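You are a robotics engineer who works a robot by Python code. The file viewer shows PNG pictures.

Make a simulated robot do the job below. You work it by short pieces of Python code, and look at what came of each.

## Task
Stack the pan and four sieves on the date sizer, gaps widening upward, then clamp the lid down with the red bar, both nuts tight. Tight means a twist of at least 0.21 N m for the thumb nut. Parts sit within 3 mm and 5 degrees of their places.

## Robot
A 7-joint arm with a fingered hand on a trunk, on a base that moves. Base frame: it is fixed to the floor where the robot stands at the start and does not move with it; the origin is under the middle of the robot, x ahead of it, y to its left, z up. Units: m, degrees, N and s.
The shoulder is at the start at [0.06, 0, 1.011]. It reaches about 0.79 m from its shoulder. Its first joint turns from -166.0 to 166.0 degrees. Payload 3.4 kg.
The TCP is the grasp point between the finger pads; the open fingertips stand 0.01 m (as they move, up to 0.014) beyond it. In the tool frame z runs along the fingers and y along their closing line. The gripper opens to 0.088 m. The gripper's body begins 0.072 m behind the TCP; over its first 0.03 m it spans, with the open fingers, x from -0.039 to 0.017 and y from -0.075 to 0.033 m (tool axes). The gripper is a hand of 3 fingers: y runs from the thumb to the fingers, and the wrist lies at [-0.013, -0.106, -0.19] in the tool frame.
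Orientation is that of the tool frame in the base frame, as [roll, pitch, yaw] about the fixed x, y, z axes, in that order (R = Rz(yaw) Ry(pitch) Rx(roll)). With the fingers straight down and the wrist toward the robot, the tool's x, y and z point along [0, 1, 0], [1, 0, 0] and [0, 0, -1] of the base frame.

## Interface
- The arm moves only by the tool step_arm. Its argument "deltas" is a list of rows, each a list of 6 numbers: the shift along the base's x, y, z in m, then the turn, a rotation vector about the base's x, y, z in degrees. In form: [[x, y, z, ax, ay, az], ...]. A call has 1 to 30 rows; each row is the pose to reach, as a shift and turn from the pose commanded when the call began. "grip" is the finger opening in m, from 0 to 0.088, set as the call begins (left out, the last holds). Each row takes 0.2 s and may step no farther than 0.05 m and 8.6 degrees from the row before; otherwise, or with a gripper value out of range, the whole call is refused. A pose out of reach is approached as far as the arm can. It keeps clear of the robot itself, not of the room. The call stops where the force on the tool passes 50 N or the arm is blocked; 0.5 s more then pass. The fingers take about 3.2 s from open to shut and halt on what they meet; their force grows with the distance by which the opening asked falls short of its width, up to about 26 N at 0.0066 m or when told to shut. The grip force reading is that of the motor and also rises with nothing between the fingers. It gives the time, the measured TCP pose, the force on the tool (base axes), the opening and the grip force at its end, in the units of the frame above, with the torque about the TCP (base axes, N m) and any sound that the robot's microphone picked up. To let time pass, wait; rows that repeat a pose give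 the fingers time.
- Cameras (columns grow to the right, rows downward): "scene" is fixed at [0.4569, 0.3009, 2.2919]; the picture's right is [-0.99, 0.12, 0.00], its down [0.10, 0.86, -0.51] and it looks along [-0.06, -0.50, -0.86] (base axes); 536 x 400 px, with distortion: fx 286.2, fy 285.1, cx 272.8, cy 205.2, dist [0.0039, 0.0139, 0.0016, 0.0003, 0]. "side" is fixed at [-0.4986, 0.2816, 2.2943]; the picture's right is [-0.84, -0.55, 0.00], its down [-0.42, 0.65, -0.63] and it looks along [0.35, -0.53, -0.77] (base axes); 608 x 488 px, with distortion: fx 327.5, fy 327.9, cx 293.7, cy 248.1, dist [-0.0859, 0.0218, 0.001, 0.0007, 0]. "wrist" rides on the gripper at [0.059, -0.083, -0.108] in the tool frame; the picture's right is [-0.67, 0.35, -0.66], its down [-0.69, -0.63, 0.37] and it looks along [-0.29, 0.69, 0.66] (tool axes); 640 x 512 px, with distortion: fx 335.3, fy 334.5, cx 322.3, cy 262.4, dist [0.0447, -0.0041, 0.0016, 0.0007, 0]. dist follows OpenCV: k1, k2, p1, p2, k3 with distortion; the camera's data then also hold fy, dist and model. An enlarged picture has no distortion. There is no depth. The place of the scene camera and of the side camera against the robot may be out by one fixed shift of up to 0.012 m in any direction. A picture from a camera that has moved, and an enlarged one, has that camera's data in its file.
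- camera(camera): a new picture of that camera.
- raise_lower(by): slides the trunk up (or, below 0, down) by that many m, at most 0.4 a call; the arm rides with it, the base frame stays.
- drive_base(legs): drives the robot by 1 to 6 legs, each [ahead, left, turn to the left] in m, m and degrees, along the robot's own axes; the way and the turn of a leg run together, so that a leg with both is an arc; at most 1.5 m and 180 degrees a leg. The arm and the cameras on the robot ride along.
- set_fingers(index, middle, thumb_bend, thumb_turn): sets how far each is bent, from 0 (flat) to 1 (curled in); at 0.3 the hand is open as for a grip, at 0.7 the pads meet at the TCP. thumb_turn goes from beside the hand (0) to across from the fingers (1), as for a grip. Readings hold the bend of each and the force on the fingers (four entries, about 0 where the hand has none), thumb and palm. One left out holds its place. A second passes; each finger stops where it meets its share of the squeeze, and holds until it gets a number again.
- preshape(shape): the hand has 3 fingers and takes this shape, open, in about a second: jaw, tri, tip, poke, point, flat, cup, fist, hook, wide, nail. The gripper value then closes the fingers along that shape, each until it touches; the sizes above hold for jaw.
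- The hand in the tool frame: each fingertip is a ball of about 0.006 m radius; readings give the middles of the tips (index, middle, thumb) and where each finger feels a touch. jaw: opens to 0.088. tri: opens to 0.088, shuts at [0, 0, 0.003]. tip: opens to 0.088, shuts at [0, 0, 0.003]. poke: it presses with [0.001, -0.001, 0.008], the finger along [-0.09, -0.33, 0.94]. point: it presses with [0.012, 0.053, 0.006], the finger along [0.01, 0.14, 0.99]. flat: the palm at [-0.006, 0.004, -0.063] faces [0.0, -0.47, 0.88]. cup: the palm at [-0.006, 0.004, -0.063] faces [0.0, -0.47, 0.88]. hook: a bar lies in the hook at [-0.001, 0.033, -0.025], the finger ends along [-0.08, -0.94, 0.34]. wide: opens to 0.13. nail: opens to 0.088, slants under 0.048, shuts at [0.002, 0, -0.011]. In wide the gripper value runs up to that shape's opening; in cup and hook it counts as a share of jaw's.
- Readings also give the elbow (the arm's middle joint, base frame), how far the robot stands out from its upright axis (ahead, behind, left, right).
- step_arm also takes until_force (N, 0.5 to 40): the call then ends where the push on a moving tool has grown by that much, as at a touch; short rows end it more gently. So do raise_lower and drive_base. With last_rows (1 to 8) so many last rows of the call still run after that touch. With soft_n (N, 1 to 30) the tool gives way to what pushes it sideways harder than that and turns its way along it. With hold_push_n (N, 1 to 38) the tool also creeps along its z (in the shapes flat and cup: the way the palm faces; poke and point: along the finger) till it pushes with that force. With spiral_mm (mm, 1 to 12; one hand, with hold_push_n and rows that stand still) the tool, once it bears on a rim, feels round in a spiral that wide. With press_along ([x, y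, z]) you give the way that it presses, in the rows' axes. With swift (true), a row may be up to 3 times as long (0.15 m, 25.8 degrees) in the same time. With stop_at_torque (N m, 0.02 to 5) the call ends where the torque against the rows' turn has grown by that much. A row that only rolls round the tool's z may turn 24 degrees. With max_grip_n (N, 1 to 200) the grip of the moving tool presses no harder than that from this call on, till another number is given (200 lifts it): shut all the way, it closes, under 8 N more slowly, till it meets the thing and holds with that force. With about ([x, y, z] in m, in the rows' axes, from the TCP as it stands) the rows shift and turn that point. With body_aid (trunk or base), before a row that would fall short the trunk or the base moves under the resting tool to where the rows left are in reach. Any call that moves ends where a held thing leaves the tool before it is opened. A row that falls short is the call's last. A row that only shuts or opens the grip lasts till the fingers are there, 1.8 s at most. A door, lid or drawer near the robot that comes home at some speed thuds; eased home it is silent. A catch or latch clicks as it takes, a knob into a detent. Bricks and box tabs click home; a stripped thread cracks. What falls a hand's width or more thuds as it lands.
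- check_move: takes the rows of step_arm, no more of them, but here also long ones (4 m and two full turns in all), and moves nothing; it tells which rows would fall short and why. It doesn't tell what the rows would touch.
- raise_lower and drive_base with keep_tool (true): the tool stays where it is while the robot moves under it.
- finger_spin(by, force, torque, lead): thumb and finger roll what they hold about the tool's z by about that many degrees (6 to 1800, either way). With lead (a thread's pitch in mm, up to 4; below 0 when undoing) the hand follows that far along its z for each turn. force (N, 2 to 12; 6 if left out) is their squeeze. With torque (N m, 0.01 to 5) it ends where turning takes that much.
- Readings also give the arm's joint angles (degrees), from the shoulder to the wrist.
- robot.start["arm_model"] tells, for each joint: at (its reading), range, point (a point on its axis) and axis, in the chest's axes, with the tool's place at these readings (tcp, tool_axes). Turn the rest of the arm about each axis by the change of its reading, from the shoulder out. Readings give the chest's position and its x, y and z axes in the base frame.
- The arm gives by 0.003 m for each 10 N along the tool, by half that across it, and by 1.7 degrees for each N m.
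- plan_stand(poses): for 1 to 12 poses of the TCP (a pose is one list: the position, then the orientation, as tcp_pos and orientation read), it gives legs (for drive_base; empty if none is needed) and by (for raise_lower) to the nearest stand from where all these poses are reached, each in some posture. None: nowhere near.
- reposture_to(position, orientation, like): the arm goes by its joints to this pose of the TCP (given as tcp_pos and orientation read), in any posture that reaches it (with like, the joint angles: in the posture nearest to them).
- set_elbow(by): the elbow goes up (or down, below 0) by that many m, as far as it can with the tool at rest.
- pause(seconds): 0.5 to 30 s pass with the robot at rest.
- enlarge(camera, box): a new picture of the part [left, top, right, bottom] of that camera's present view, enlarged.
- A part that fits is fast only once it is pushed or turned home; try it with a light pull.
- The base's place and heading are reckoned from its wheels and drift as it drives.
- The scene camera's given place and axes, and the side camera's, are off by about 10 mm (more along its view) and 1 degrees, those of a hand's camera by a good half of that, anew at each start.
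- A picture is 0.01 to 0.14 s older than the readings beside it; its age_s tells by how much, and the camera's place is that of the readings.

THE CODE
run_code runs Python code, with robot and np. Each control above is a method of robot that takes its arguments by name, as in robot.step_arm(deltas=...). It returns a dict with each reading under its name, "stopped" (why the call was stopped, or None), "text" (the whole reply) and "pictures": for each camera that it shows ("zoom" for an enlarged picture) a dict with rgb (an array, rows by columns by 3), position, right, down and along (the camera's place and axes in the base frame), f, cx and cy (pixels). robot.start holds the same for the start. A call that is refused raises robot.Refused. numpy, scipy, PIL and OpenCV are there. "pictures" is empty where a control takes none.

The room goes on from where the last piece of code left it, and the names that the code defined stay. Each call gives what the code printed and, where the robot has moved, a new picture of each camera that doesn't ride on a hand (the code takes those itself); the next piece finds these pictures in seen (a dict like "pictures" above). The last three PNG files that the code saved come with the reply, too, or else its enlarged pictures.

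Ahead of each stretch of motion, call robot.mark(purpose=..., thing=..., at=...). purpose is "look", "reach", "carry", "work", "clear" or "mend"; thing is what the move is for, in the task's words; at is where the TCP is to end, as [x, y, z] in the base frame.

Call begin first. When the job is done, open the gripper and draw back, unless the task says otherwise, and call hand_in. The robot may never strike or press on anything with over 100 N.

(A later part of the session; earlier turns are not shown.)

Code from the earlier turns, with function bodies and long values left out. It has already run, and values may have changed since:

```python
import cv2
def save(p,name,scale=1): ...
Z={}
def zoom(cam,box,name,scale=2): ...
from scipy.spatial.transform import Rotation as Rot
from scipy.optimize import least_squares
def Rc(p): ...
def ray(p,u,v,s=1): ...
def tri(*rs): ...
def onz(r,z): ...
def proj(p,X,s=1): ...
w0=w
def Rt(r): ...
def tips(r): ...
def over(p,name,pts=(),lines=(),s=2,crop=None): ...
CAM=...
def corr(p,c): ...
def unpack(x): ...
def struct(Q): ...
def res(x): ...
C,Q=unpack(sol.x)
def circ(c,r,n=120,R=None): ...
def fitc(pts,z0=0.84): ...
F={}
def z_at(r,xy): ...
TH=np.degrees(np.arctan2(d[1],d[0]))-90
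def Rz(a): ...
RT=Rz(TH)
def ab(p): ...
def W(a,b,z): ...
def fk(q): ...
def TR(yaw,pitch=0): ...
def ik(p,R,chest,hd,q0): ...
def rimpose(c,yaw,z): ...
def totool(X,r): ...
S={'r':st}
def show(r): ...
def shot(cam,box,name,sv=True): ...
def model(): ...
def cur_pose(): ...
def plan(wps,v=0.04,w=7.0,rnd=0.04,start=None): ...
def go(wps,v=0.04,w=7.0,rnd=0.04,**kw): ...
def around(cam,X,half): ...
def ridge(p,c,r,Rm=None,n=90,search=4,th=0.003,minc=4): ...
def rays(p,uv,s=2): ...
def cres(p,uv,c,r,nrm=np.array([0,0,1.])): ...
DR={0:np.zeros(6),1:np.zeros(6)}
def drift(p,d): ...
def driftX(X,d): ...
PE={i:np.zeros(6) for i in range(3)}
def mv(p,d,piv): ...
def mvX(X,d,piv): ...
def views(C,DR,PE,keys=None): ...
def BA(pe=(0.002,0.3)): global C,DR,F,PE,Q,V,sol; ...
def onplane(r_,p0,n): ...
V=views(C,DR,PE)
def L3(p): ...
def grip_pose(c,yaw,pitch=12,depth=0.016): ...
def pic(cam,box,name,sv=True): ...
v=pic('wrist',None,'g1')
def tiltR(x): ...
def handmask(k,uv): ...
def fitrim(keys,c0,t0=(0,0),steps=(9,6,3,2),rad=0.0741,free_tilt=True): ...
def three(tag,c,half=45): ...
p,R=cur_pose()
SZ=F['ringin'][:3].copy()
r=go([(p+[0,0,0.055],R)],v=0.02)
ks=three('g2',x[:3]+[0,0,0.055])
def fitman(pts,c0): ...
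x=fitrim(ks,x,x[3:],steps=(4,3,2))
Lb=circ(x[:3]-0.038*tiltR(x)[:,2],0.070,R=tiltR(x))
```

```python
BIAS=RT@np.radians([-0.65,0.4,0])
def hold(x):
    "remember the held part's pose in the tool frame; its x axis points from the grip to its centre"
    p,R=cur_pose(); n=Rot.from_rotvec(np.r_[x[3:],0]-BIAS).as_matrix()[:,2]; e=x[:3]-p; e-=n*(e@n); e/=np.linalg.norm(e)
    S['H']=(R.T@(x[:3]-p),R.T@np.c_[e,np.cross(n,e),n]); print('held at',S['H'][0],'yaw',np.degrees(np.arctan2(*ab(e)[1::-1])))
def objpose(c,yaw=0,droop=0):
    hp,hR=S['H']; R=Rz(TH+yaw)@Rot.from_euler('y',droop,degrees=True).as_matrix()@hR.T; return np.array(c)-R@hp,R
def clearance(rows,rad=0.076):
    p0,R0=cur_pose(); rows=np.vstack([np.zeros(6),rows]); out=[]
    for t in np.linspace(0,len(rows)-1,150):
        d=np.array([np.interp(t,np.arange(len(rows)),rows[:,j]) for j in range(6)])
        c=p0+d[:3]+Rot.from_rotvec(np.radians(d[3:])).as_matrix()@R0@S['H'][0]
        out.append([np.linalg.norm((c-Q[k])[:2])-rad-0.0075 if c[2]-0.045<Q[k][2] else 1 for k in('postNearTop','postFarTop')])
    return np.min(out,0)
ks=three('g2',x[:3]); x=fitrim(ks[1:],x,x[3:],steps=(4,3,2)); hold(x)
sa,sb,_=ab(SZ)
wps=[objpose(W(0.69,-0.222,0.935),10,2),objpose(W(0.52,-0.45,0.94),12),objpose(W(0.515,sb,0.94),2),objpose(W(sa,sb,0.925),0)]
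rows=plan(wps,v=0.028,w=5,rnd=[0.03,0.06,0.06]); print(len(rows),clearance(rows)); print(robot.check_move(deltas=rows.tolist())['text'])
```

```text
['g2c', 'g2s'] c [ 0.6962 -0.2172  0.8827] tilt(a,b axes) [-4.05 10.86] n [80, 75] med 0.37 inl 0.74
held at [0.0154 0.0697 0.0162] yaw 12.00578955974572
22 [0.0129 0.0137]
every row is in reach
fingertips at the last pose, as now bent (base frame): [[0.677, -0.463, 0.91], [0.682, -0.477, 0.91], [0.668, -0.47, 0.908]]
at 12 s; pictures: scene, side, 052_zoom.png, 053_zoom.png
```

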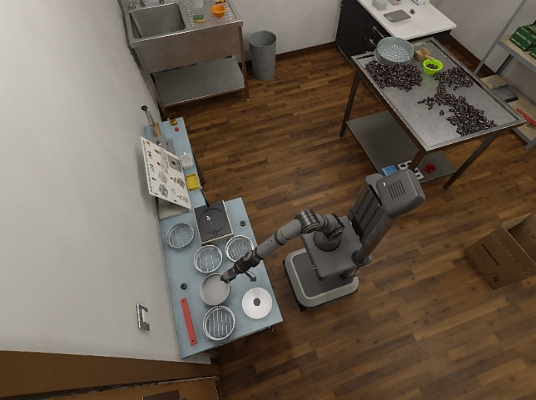

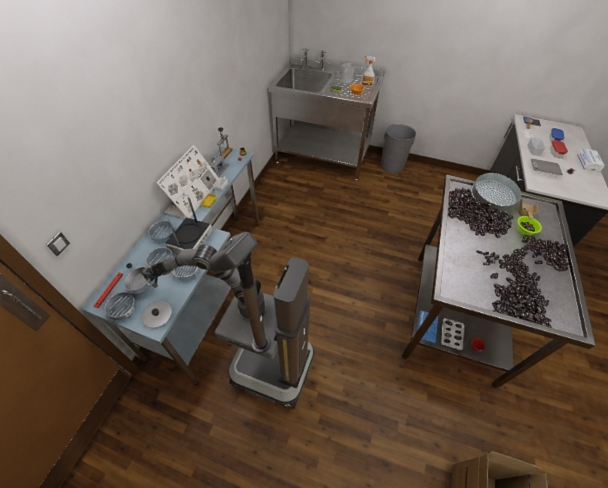

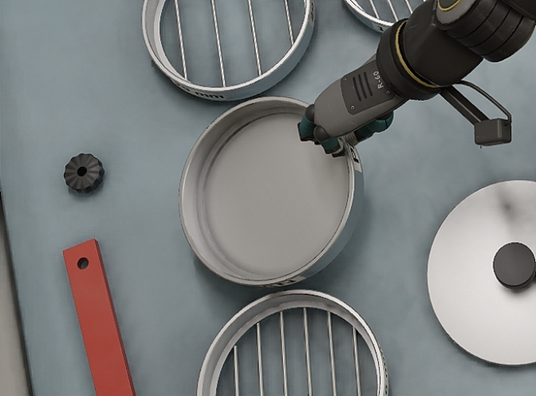

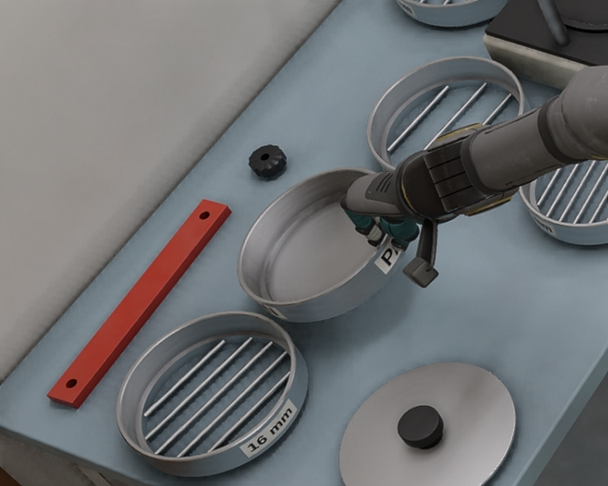

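```python
def pred():
    p,R=cur_pose(); n=(R@S['H'][1])[:,2]; rv=np.cross([0,0,1],n)+BIAS; return np.r_[p+R@S['H'][0],rv[:2]]
def meas(tag,x0=None,show_=True):
    x0=pred() if x0 is None else x0; print('pred',ab(x0),np.degrees(ab(np.r_[x0[3:],0]))[:2])
    ks=three(tag,x0[:3]); x=fitrim(ks[1:],x0,x0[3:]); xw=fitrim(ks[:1],x,x[3:],steps=(6,4,3))
    for k in ks: over(V[k],k,[],[circ(x[:3],0.0741,R=tiltR(x)),circ(F['ringin'][:3],F['ringin'][3]),circ(F['ringout'][:3],F['ringout'][3])])
    return x
wps=[objpose(W(0.69,-0.222,0.94),10,2),objpose(W(0.515,-0.44,0.945),12),objpose(W(0.515,-0.56,0.945),4),objpose(W(0.545,sb,0.94),0)]
print(clearance(plan(wps,v=0.028,w=5,rnd=[0.03,0.06,0.03])))
r=go(wps,v=0.028,w=5,rnd=[0.03,0.06,0.03]); print(r['fingertips'],r['finger forces'],r['joint angles'])
x=meas('g4')
```

```text
[0.0283 0.0446]
t 16.7 ab [ 0.4718 -0.6046  0.9277] ori [157.8, -3.7, 90.8] F [0.2, 1.2, -2.3] T [0.05, 0.19, 0.0] gap 0.0 gf 25.5 stop None
   > touch: [[0.0064, 0.0012, 0.0022], [-0.0098, 0.0006, 0.0006], [0.0022, -0.004, 0.0027]]
   > joints allow a turn about the tool's z of: [210.0, -300.0]
[[0.0043, 0.0044, 0.0041], [-0.0102, 0.0045, 0.0029], [0.0023, -0.0073, 0.0023]] [19.4, 5.6, 0.1, 0.0, 24.3, 0.1] [3.3, 33.7, -56.8, 110.2, -71.4, -55.3, 70.7]
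pred [ 0.544  -0.6047  0.94  ] [-0.4322  0.3307]
['g4c', 'g4s'] c [ 0.5446 -0.6037  0.9407] tilt(a,b axes) [ 3.33 -0.41] n [32, 16] med 0.33 inl 0.72
['g4w'] c [ 0.3771 -0.5998  0.9933] tilt(a,b axes) [-0. -0.] n [0] med 0.0 inl 1.0
at 17 s; pictures: scene, side, g4w.png, g4c.png, g4s.png
```

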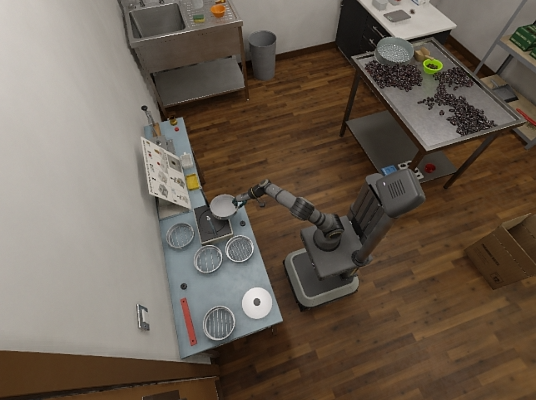

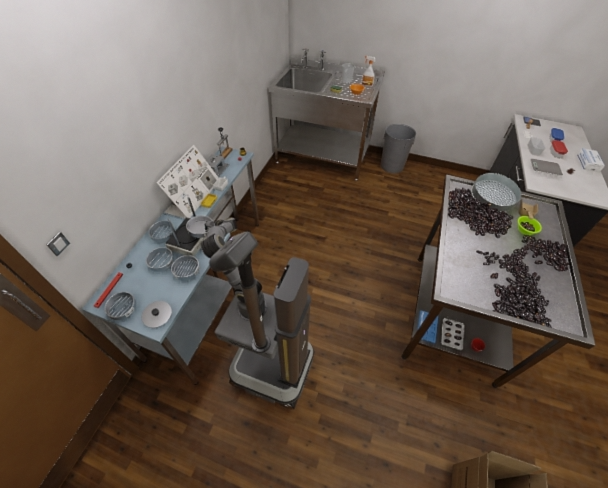

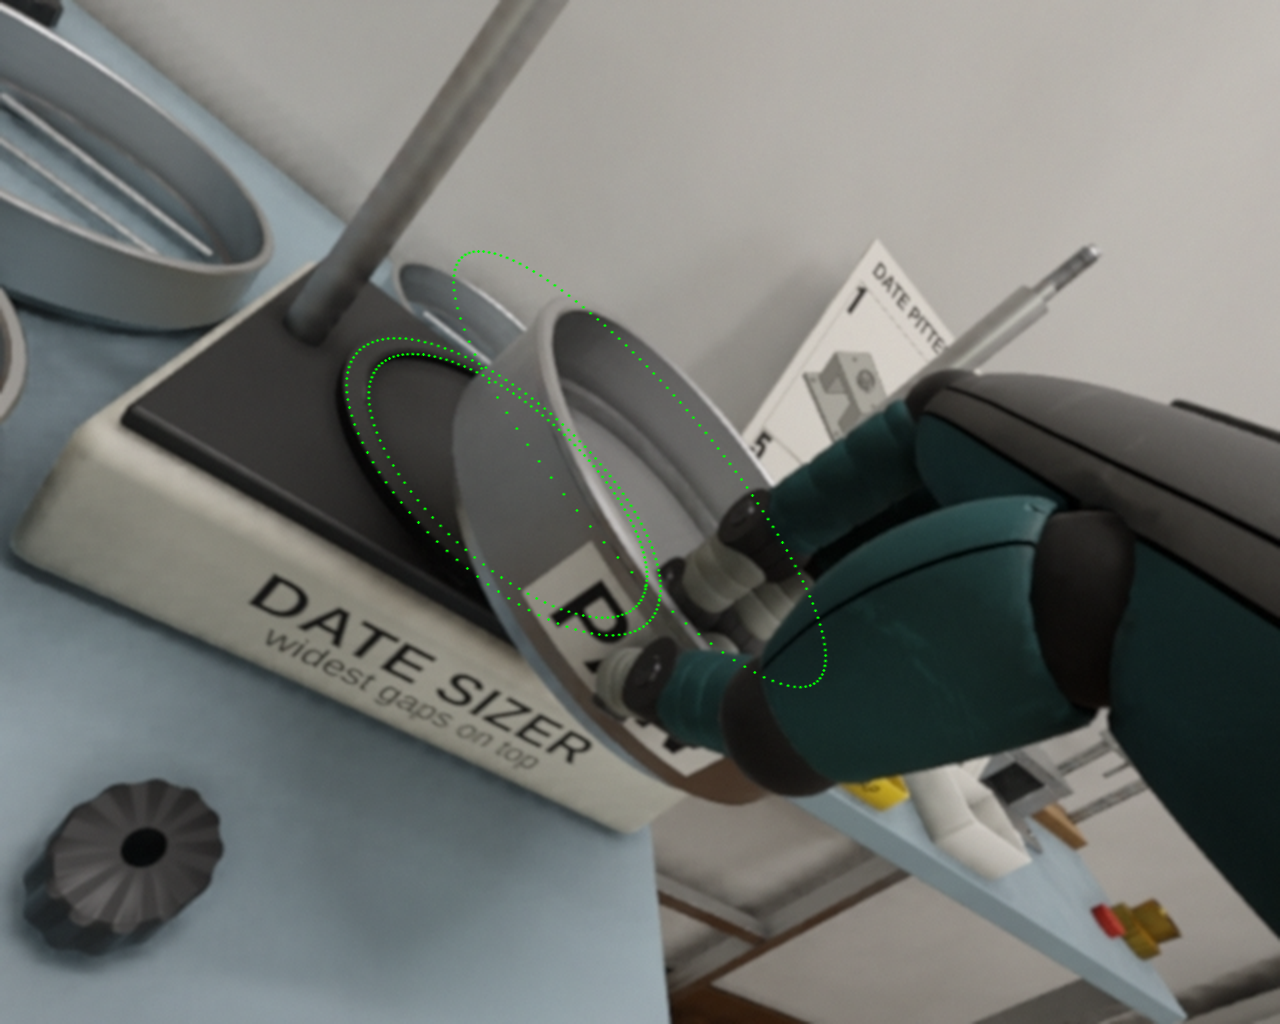

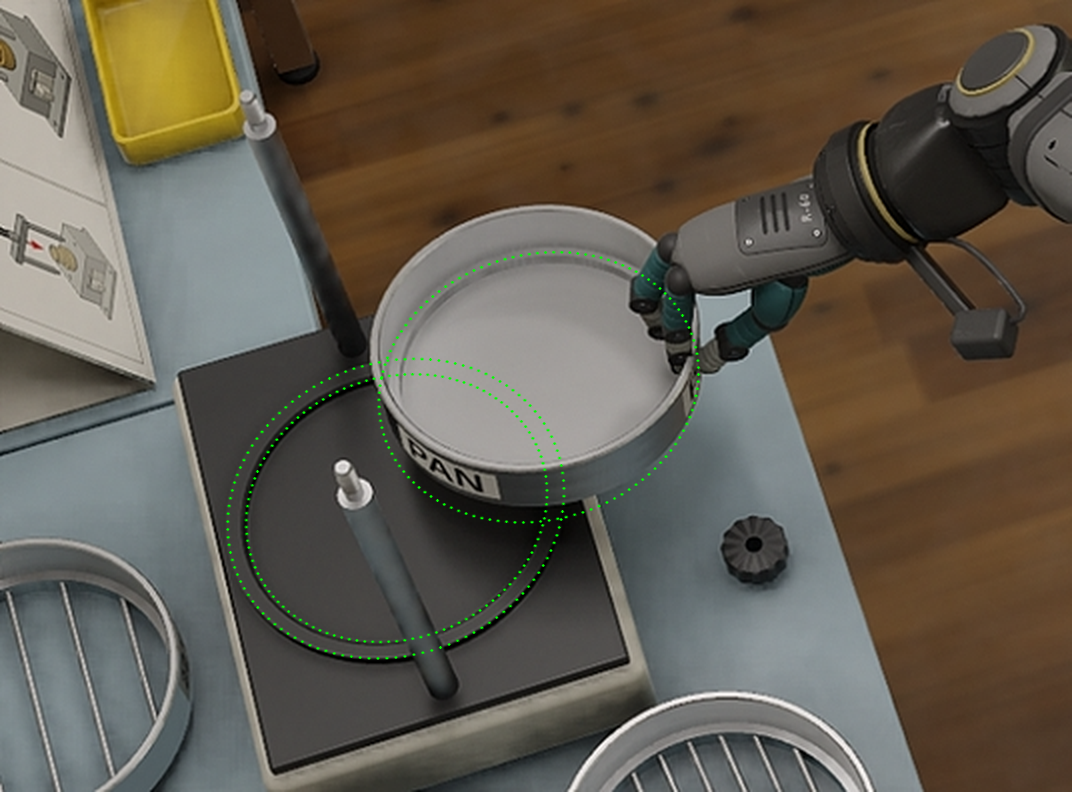

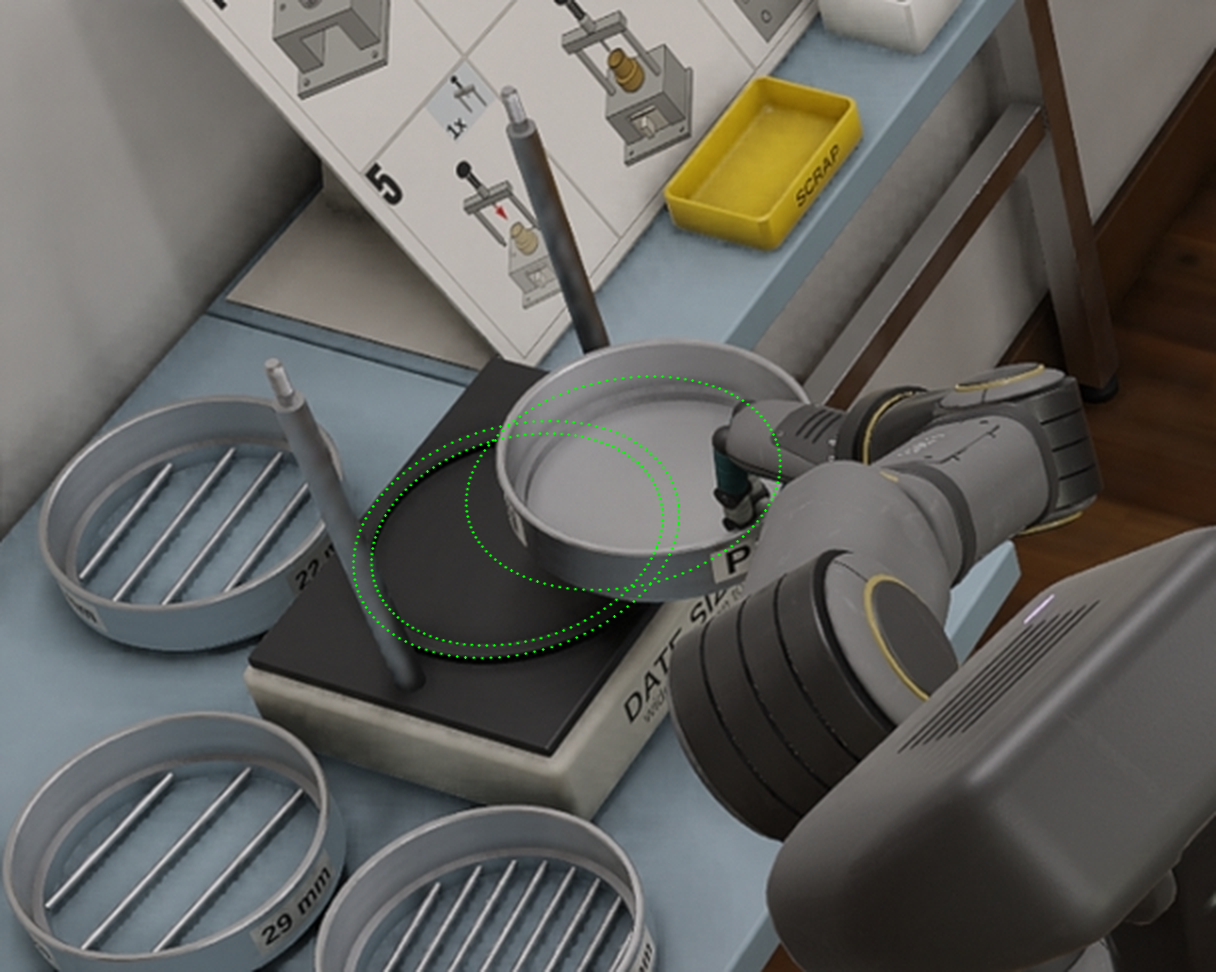

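```python
import time
x=fitman({'g4w':[(545,350),(570,305),(700,390),(580,470),(690,625)],'g4c':[(374,350),(550,208),(525,469),(665,405)],'g4s':[(500,460),(680,342),(630,553),(790,385)]},x)
ks=['g4w','g4c','g4s']; x=fitrim(ks[1:],x,x[3:],steps=(4,3,2)); fitrim(ks[:1],x,x[3:],steps=(4,3,2))
for i in range(3):
    time.sleep(0.3); ks=three('g5',x[:3]); x=fitrim(ks[1:],x,x[3:],steps=(9,4,3,2)); print(Z['g5w']['age_s'],Z['g5w']['position'])
over(V['g5c'],'a',[],[circ(x[:3],0.0741,R=tiltR(x))])
```

```text
['g4c', 'g4s'] c [ 0.5401 -0.6289  0.943 ] tilt(a,b axes) [ 4.42 -3.62] n [84, 77] med 0.2 inl 0.88
['g4w'] c [ 0.5517 -0.6298  0.94  ] tilt(a,b axes) [ 4.63 -5.27] n [44] med 0.1 inl 1.0
['g5c', 'g5s'] c [ 0.5401 -0.6287  0.9433] tilt(a,b axes) [ 4.43 -3.77] n [84, 78] med 0.21 inl 0.86
0.022 [ 0.4746 -0.4331  0.9997]
['g5c', 'g5s'] c [ 0.5401 -0.6287  0.9433] tilt(a,b axes) [ 4.43 -3.79] n [84, 78] med 0.22 inl 0.85
0.022 [ 0.4746 -0.4331  0.9997]
['g5c', 'g5s'] c [ 0.5401 -0.6287  0.9433] tilt(a,b axes) [ 4.43 -3.78] n [84, 78] med 0.21 inl 0.85
0.022 [ 0.4746 -0.4331  0.9997]
at 17 s; pictures: a.png
```

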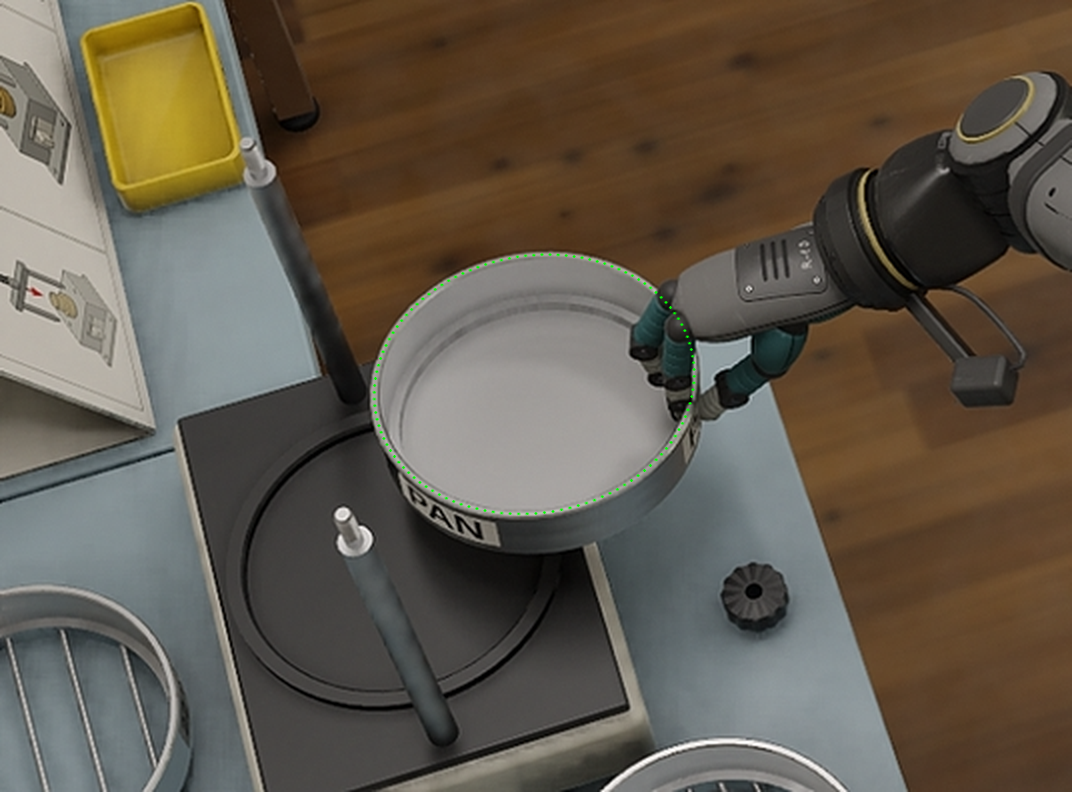

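```python
def objpose(c,yaw=0,droop=0,roll=0):
    hp,hR=S['H']; R=Rz(TH+yaw)@Rot.from_euler('xy',[roll,droop],degrees=True).as_matrix()@hR.T; return np.array(c)-R@hp,R
def fitrob(keys,x0):
    "search over swing about the grip, then refine"
    p,R=cur_pose(); best=None
    for ya in np.arange(-24,25,4):
        for dr in (-10,-5,0,5,10):
            M=Rot.from_rotvec(-R[:,2]*np.radians(ya)).as_matrix()@Rot.from_rotvec(R[:,0]*np.radians(dr)).as_matrix()
            c=p+M@(x0[:3]-p); n=M@tiltR(x0)[:,2]; x=np.r_[c,np.cross([0,0,1],n)[:2]]
            sc=sum(len(ridge(V[k],c,0.0741,tiltR(x),n=30,search=4,minc=7)) for k in keys)
            if best is None or sc>best[0]: best=(sc,x)
    return fitrim(keys,best[1],best[1][3:],steps=(5,4,3,2))
def meas(tag,x0=None):
    x0=pred() if x0 is None else x0; print('pred',ab(x0),np.degrees(ab(np.r_[x0[3:],0]))[:2])
    ks=three(tag,x0[:3]); x=fitrob(ks[1:],x0); xw=fitrim(ks[:1],x,x[3:],steps=(6,4,3))
    for k in ks: over(V[k],k,[],[circ(x[:3],0.0741,R=tiltR(x))]+S.get('ref',[]))
    return x
S['ref']=[circ(F['ringin'][:3],F['ringin'][3]),circ(F['ringout'][:3],F['ringout'][3])]
hold(x)
wps=[objpose(W(0.565,sb,0.937),-5,0,2.5),objpose(W(sa,sb,0.928),-5,0,2.5),objpose(W(sa,sb,0.918),-5,0,2.5)]
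print(clearance(plan(wps,v=0.02,w=4,rnd=0.02)))
r=go(wps,v=0.02,w=4,rnd=0.02); print(r['fingertips'],r['finger forces'],r['joint angles'])
x=meas('g6')
```

```text
held at [-0.0086  0.0726  0.0121] yaw -18.31952848620594
[0.0129 0.0137]
t 19.2 ab [ 0.5568 -0.5968  0.9034] ori [160.5, -0.2, 103.9] F [0.6, -0.5, -1.8] T [-0.06, 0.16, 0.0] gap 0.0 gf 26.2 stop None
   > touch: [[0.005, 0.0014, 0.0015], [-0.0098, 0.0033, 0.0019], [-0.0001, -0.0038, 0.0031]]
   > joints allow a turn about the tool's z of: [50.0, -60.0]
[[0.0052, 0.0028, 0.0034], [-0.009, 0.0055, 0.0036], [-0.0002, -0.0071, 0.002]] [18.2, 7.9, 0.0, 0.1, 25.5, 0.0] [9.0, 49.4, -50.5, 87.3, -73.7, -59.9, 76.3]
pred [ 0.6295 -0.6038  0.9162] [1.6874 0.1012]
['g6c', 'g6s'] c [ 0.6288 -0.5903  0.9133] tilt(a,b axes) [-0.16  2.34] n [77, 71] med 0.2 inl 0.85
['g6w'] c [ 0.6293 -0.5895  0.9123] tilt(a,b axes) [0.41 1.46] n [48] med 0.13 inl 1.0
at 19 s; pictures: scene, side, g6w.png, g6c.png, g6s.png
```

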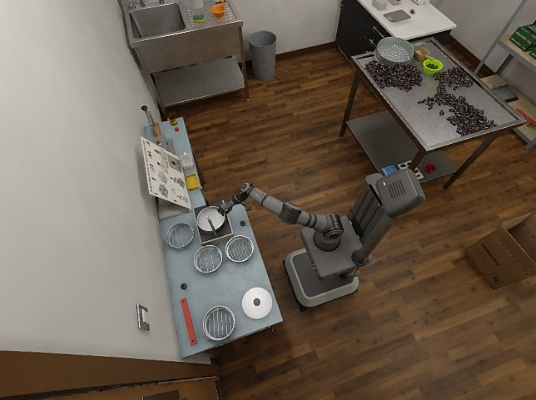

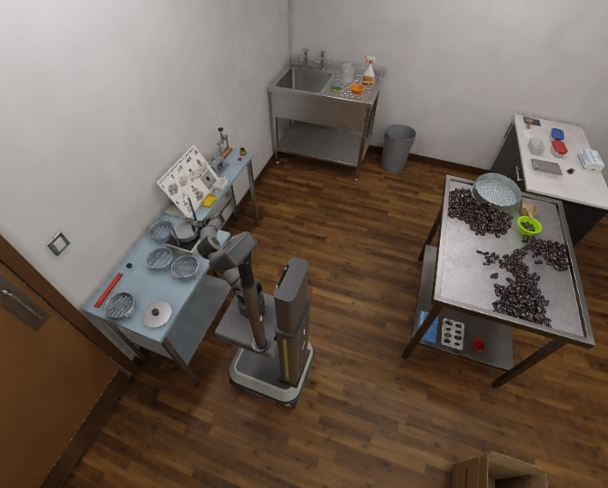

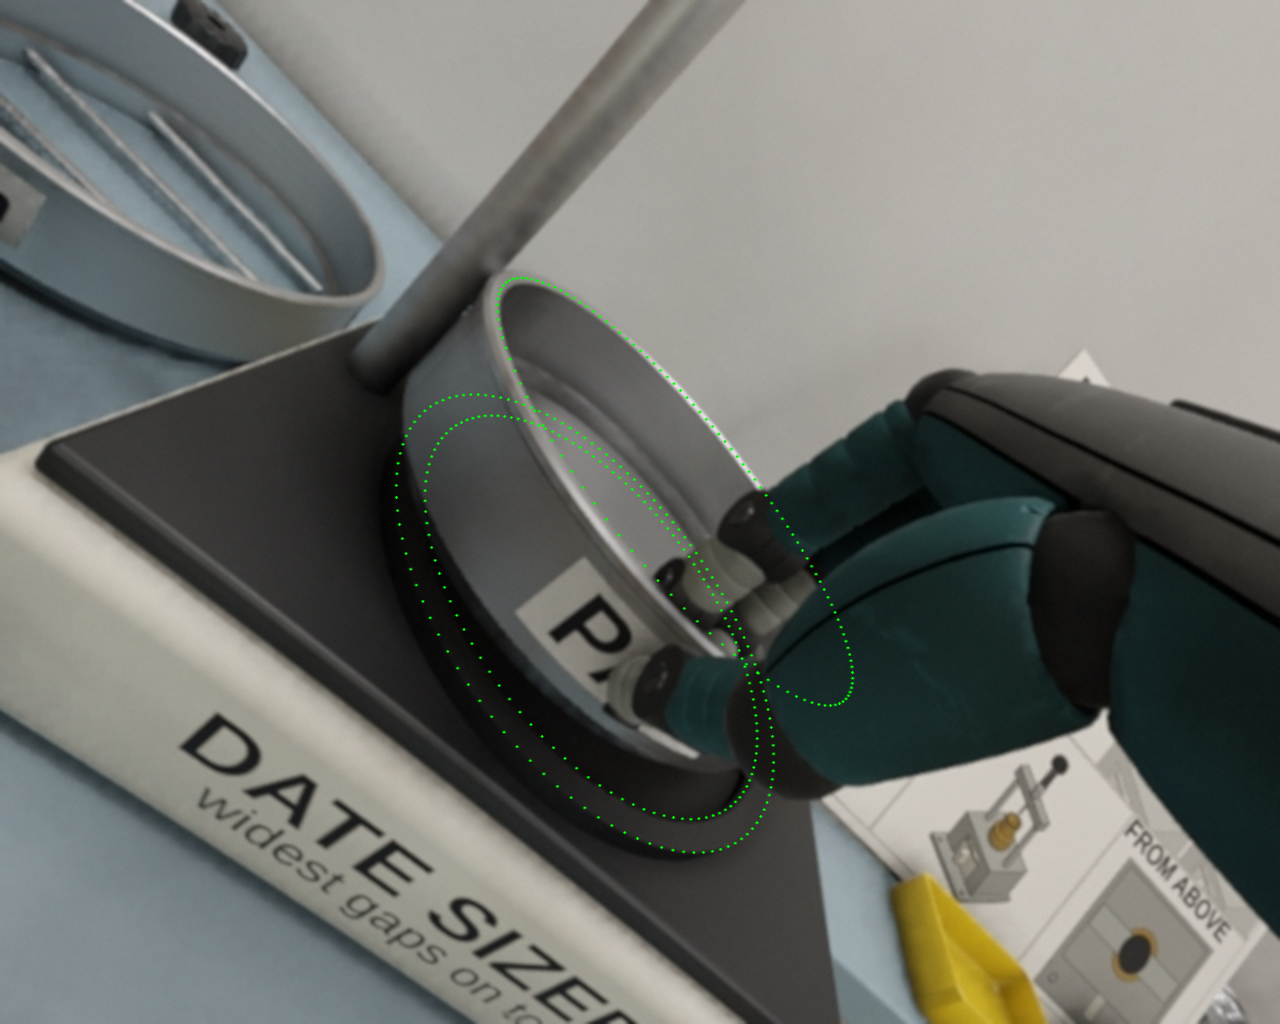

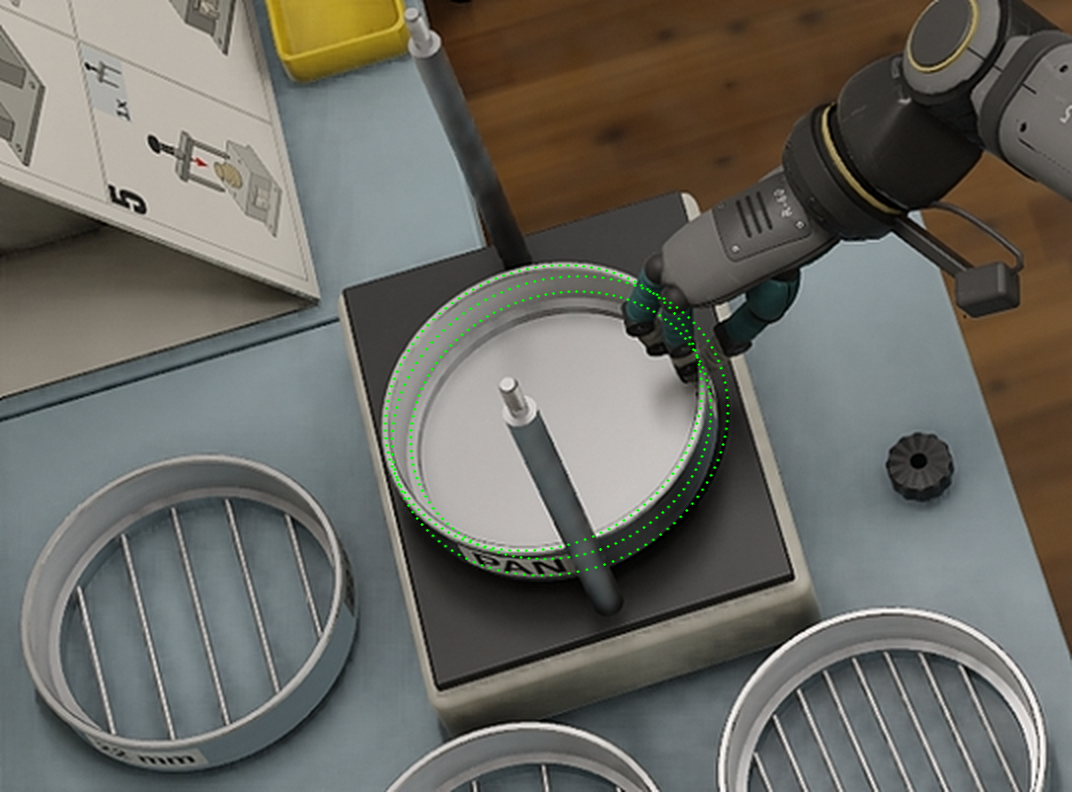

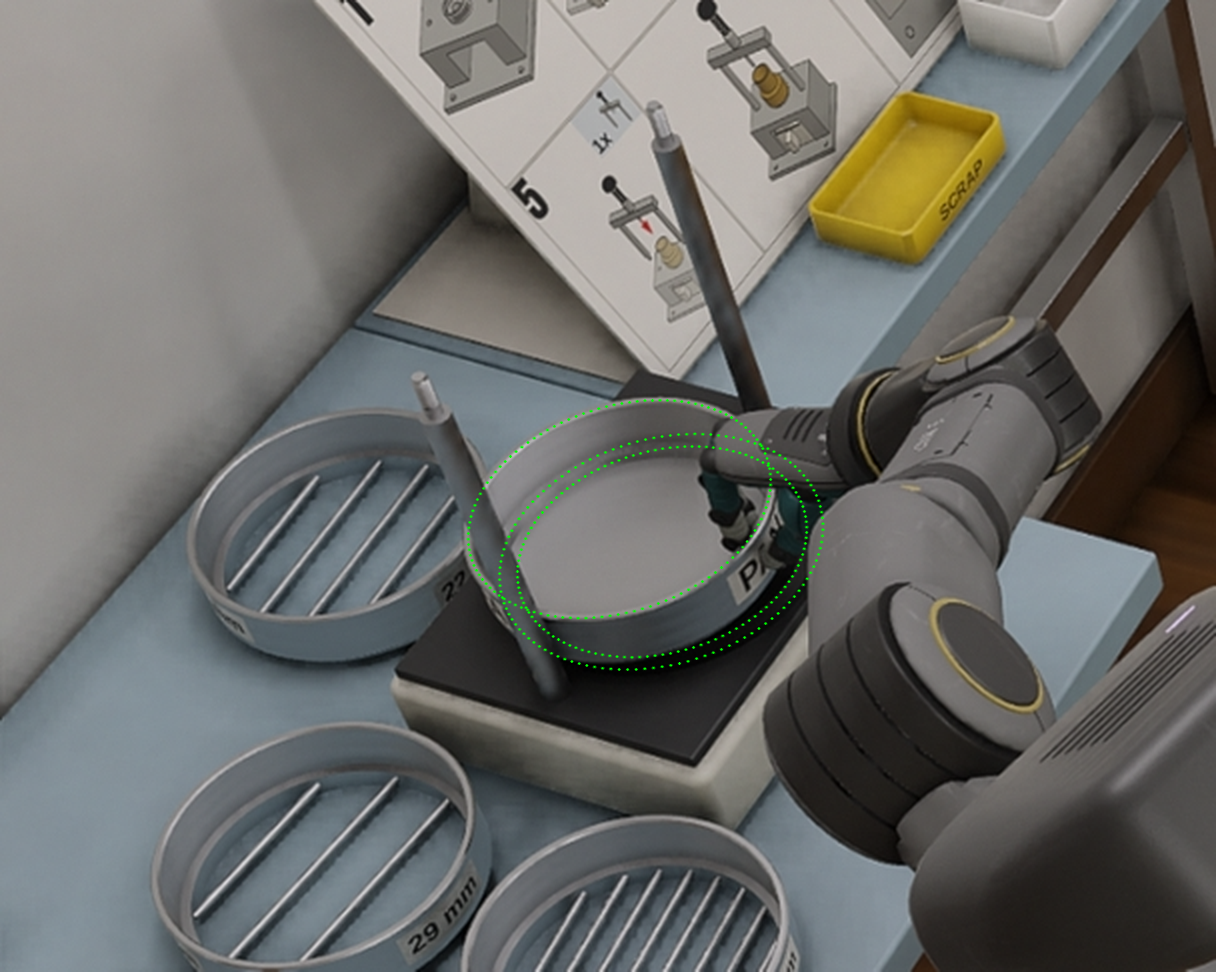

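```python
p,R=cur_pose()
r=go([(W(0.5545,-0.604,0.9065),Rz(-11)@R)],v=0.01,w=3); print(r['fingertips'],r['finger forces'],r['joint angles'])
x=meas('g7',np.r_[W(sa,sb,0.914),x[3:]])
```

```text
t 21.0 ab [ 0.5531 -0.6037  0.9071] ori [160.3, -0.4, 93.0] F [-0.2, 0.6, -2.6] T [-0.03, 0.17, 0.03] gap 0.0 gf 26.2 stop None
   > touch: [[0.0051, -0.0009, 0.0009], [-0.0124, 0.0042, 0.0014], [-0.0028, -0.0044, 0.0031]]
   > joints allow a turn about the tool's z of: [40.0, -70.0]
[[0.0056, 0.002, 0.0029], [-0.0108, 0.0055, 0.0035], [-0.0029, -0.0071, 0.0018]] [16.6, 13.0, 0.0, 0.0, 27.5, 0.1] [3.9, 45.9, -52.1, 93.3, -70.6, -49.5, 79.2]
pred [ 0.6266 -0.6039  0.914 ] [-0.1609  2.3439]
['g7c', 'g7s'] c [ 0.6251 -0.6024  0.9145] tilt(a,b axes) [-6.31  4.5 ] n [80, 65] med 0.22 inl 0.91
['g7w'] c [ 0.6216 -0.6022  0.9148] tilt(a,b axes) [-5.84  4.13] n [51] med 0.07 inl 0.98
at 21 s; pictures: scene, side, g7w.png, g7c.png, g7s.png
```

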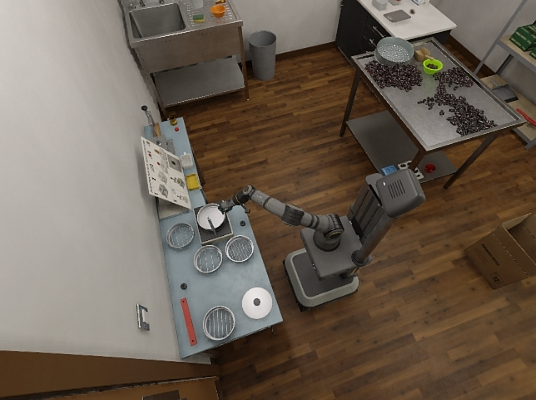

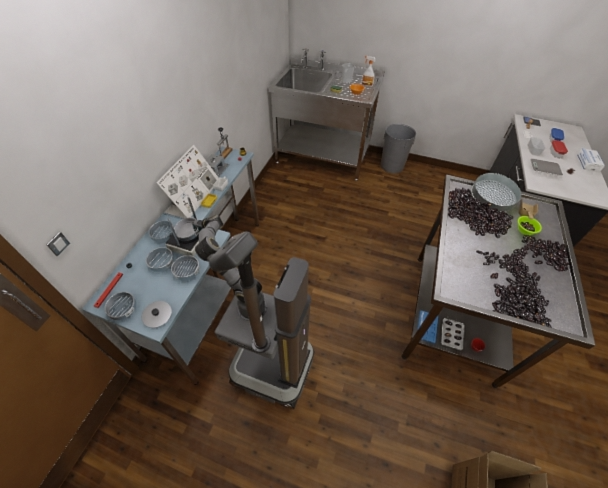

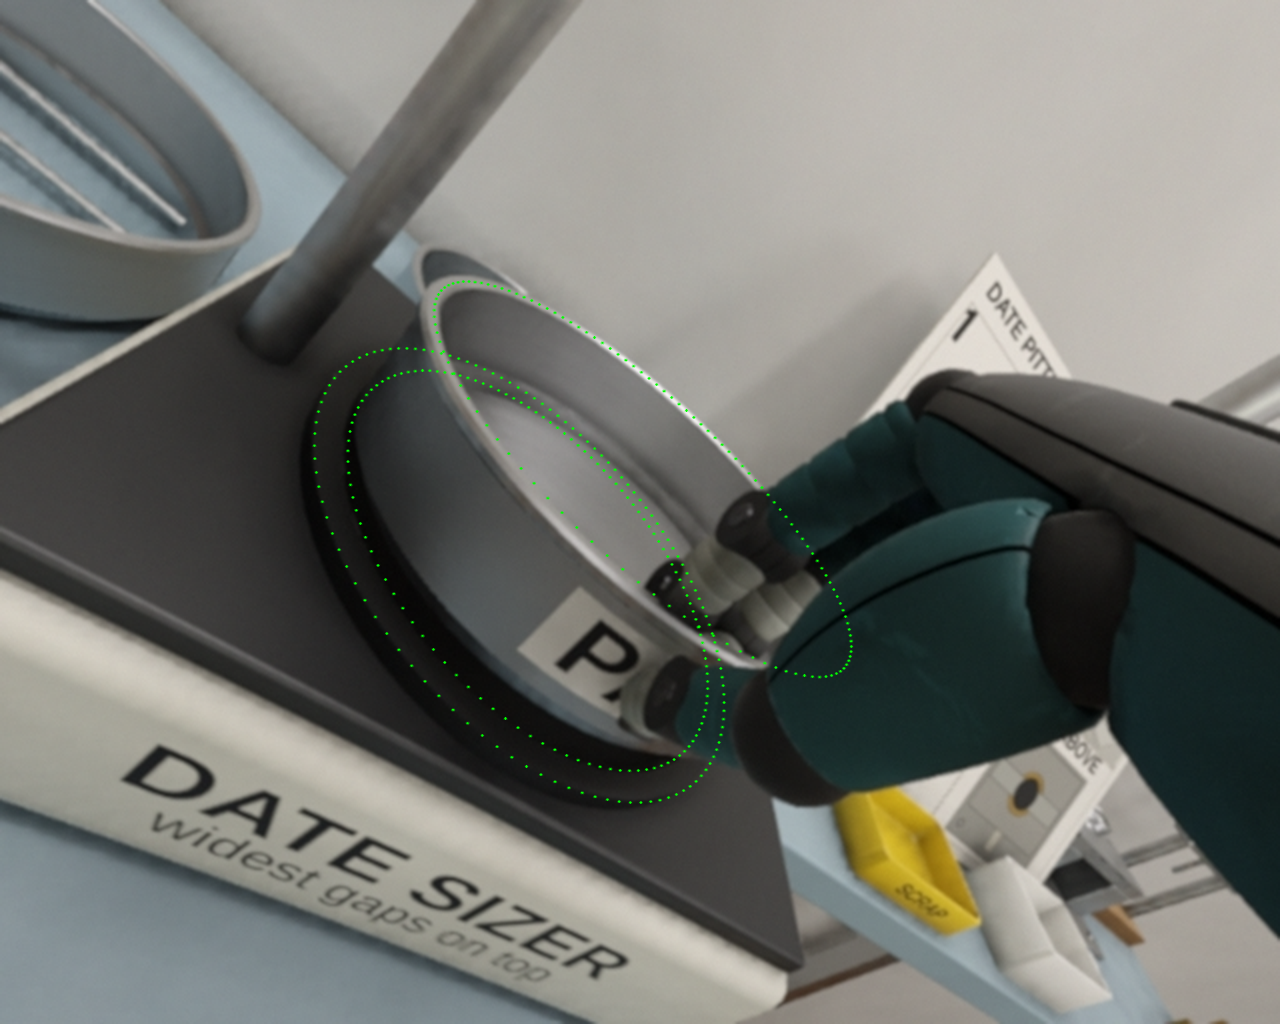

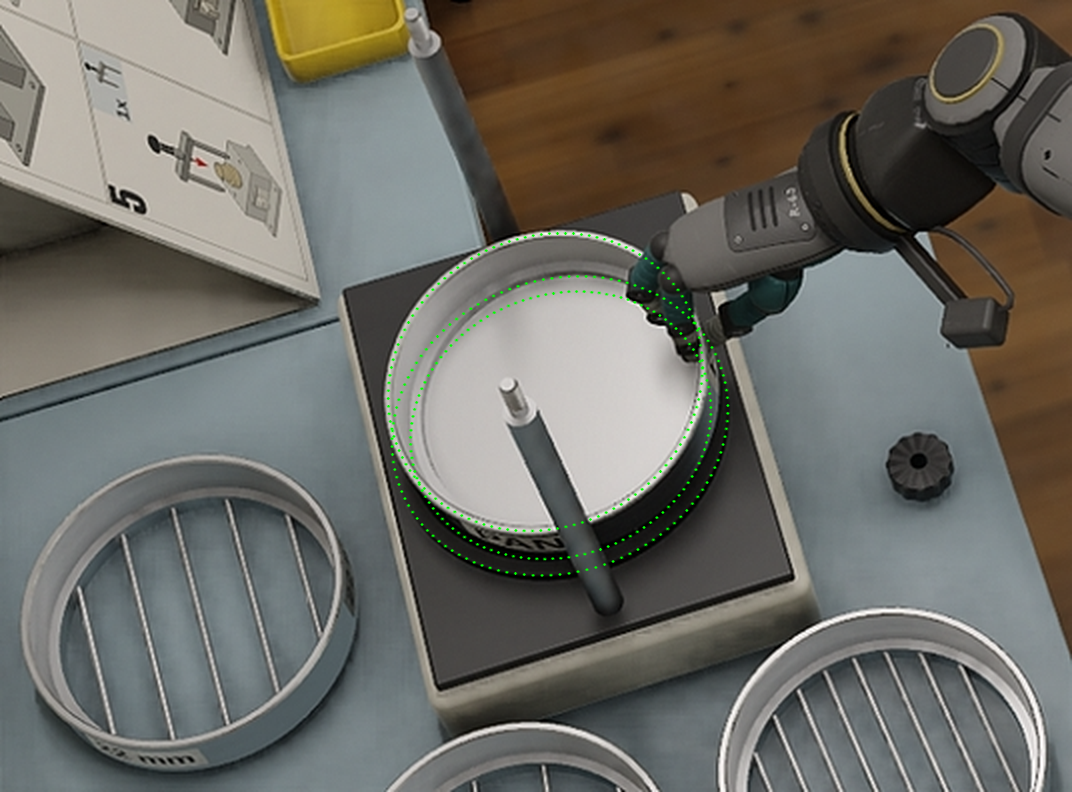

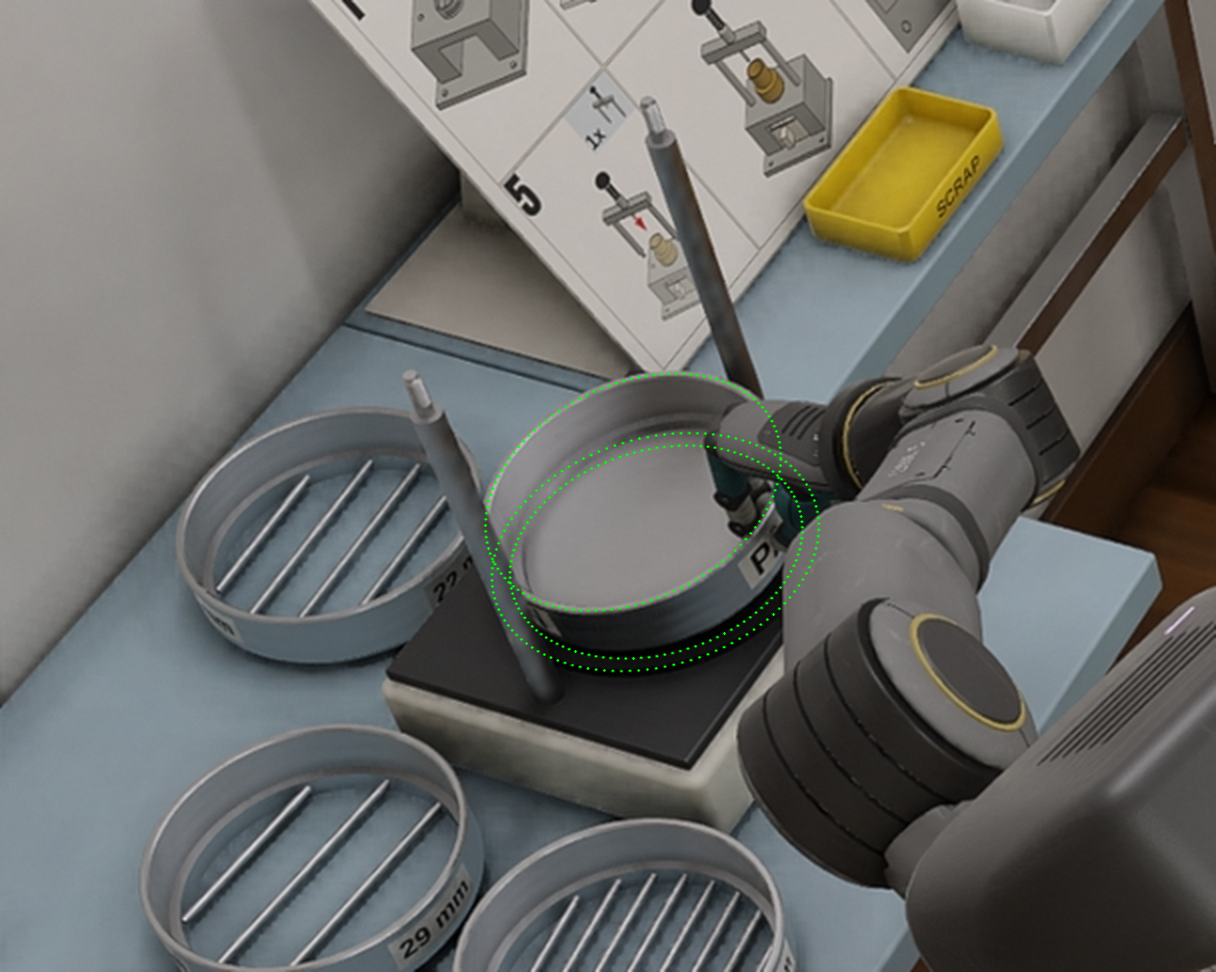

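```python
p,R=cur_pose()
r=go([(W(0.5545,-0.604,0.902),R),(W(0.556,-0.604,0.8885),Rz(7)@R)],v=0.004,w=2,rnd=0.002); print(r['fingertips'],r['finger forces'])
x=meas('g8',np.r_[W(sa,sb,0.902),BIAS[:2]])
```

```text
t 22.8 ab [ 0.5559 -0.6055  0.89  ] ori [160.5, -0.4, 100.0] F [-0.7, -0.9, 0.9] T [0.05, 0.11, -0.01] gap 0.0 gf 26.2 stop None
   > touch: [[0.0063, -0.0012, 0.0017], [-0.0099, 0.0028, 0.0022], [0.0, -0.0043, 0.0035]]
   > joints allow a turn about the tool's z of: [50.0, -60.0]
[[0.0062, 0.0029, 0.003], [-0.01, 0.0061, 0.0026], [0.0, -0.0074, 0.0026]] [17.9, 8.7, 0.0, 0.1, 24.7, 0.0]
pred [ 0.6266 -0.6039  0.902 ] [-0.65  0.4 ]
['g8c', 'g8s'] c [ 0.6275 -0.6031  0.9023] tilt(a,b axes) [-0.31  0.45] n [80, 67] med 0.22 inl 0.91
['g8w'] c [ 0.6296 -0.6021  0.9003] tilt(a,b axes) [ 0.27 -0.23] n [49] med 0.1 inl 1.0
at 23 s; pictures: scene, side, g8w.png, g8c.png, g8s.png
```

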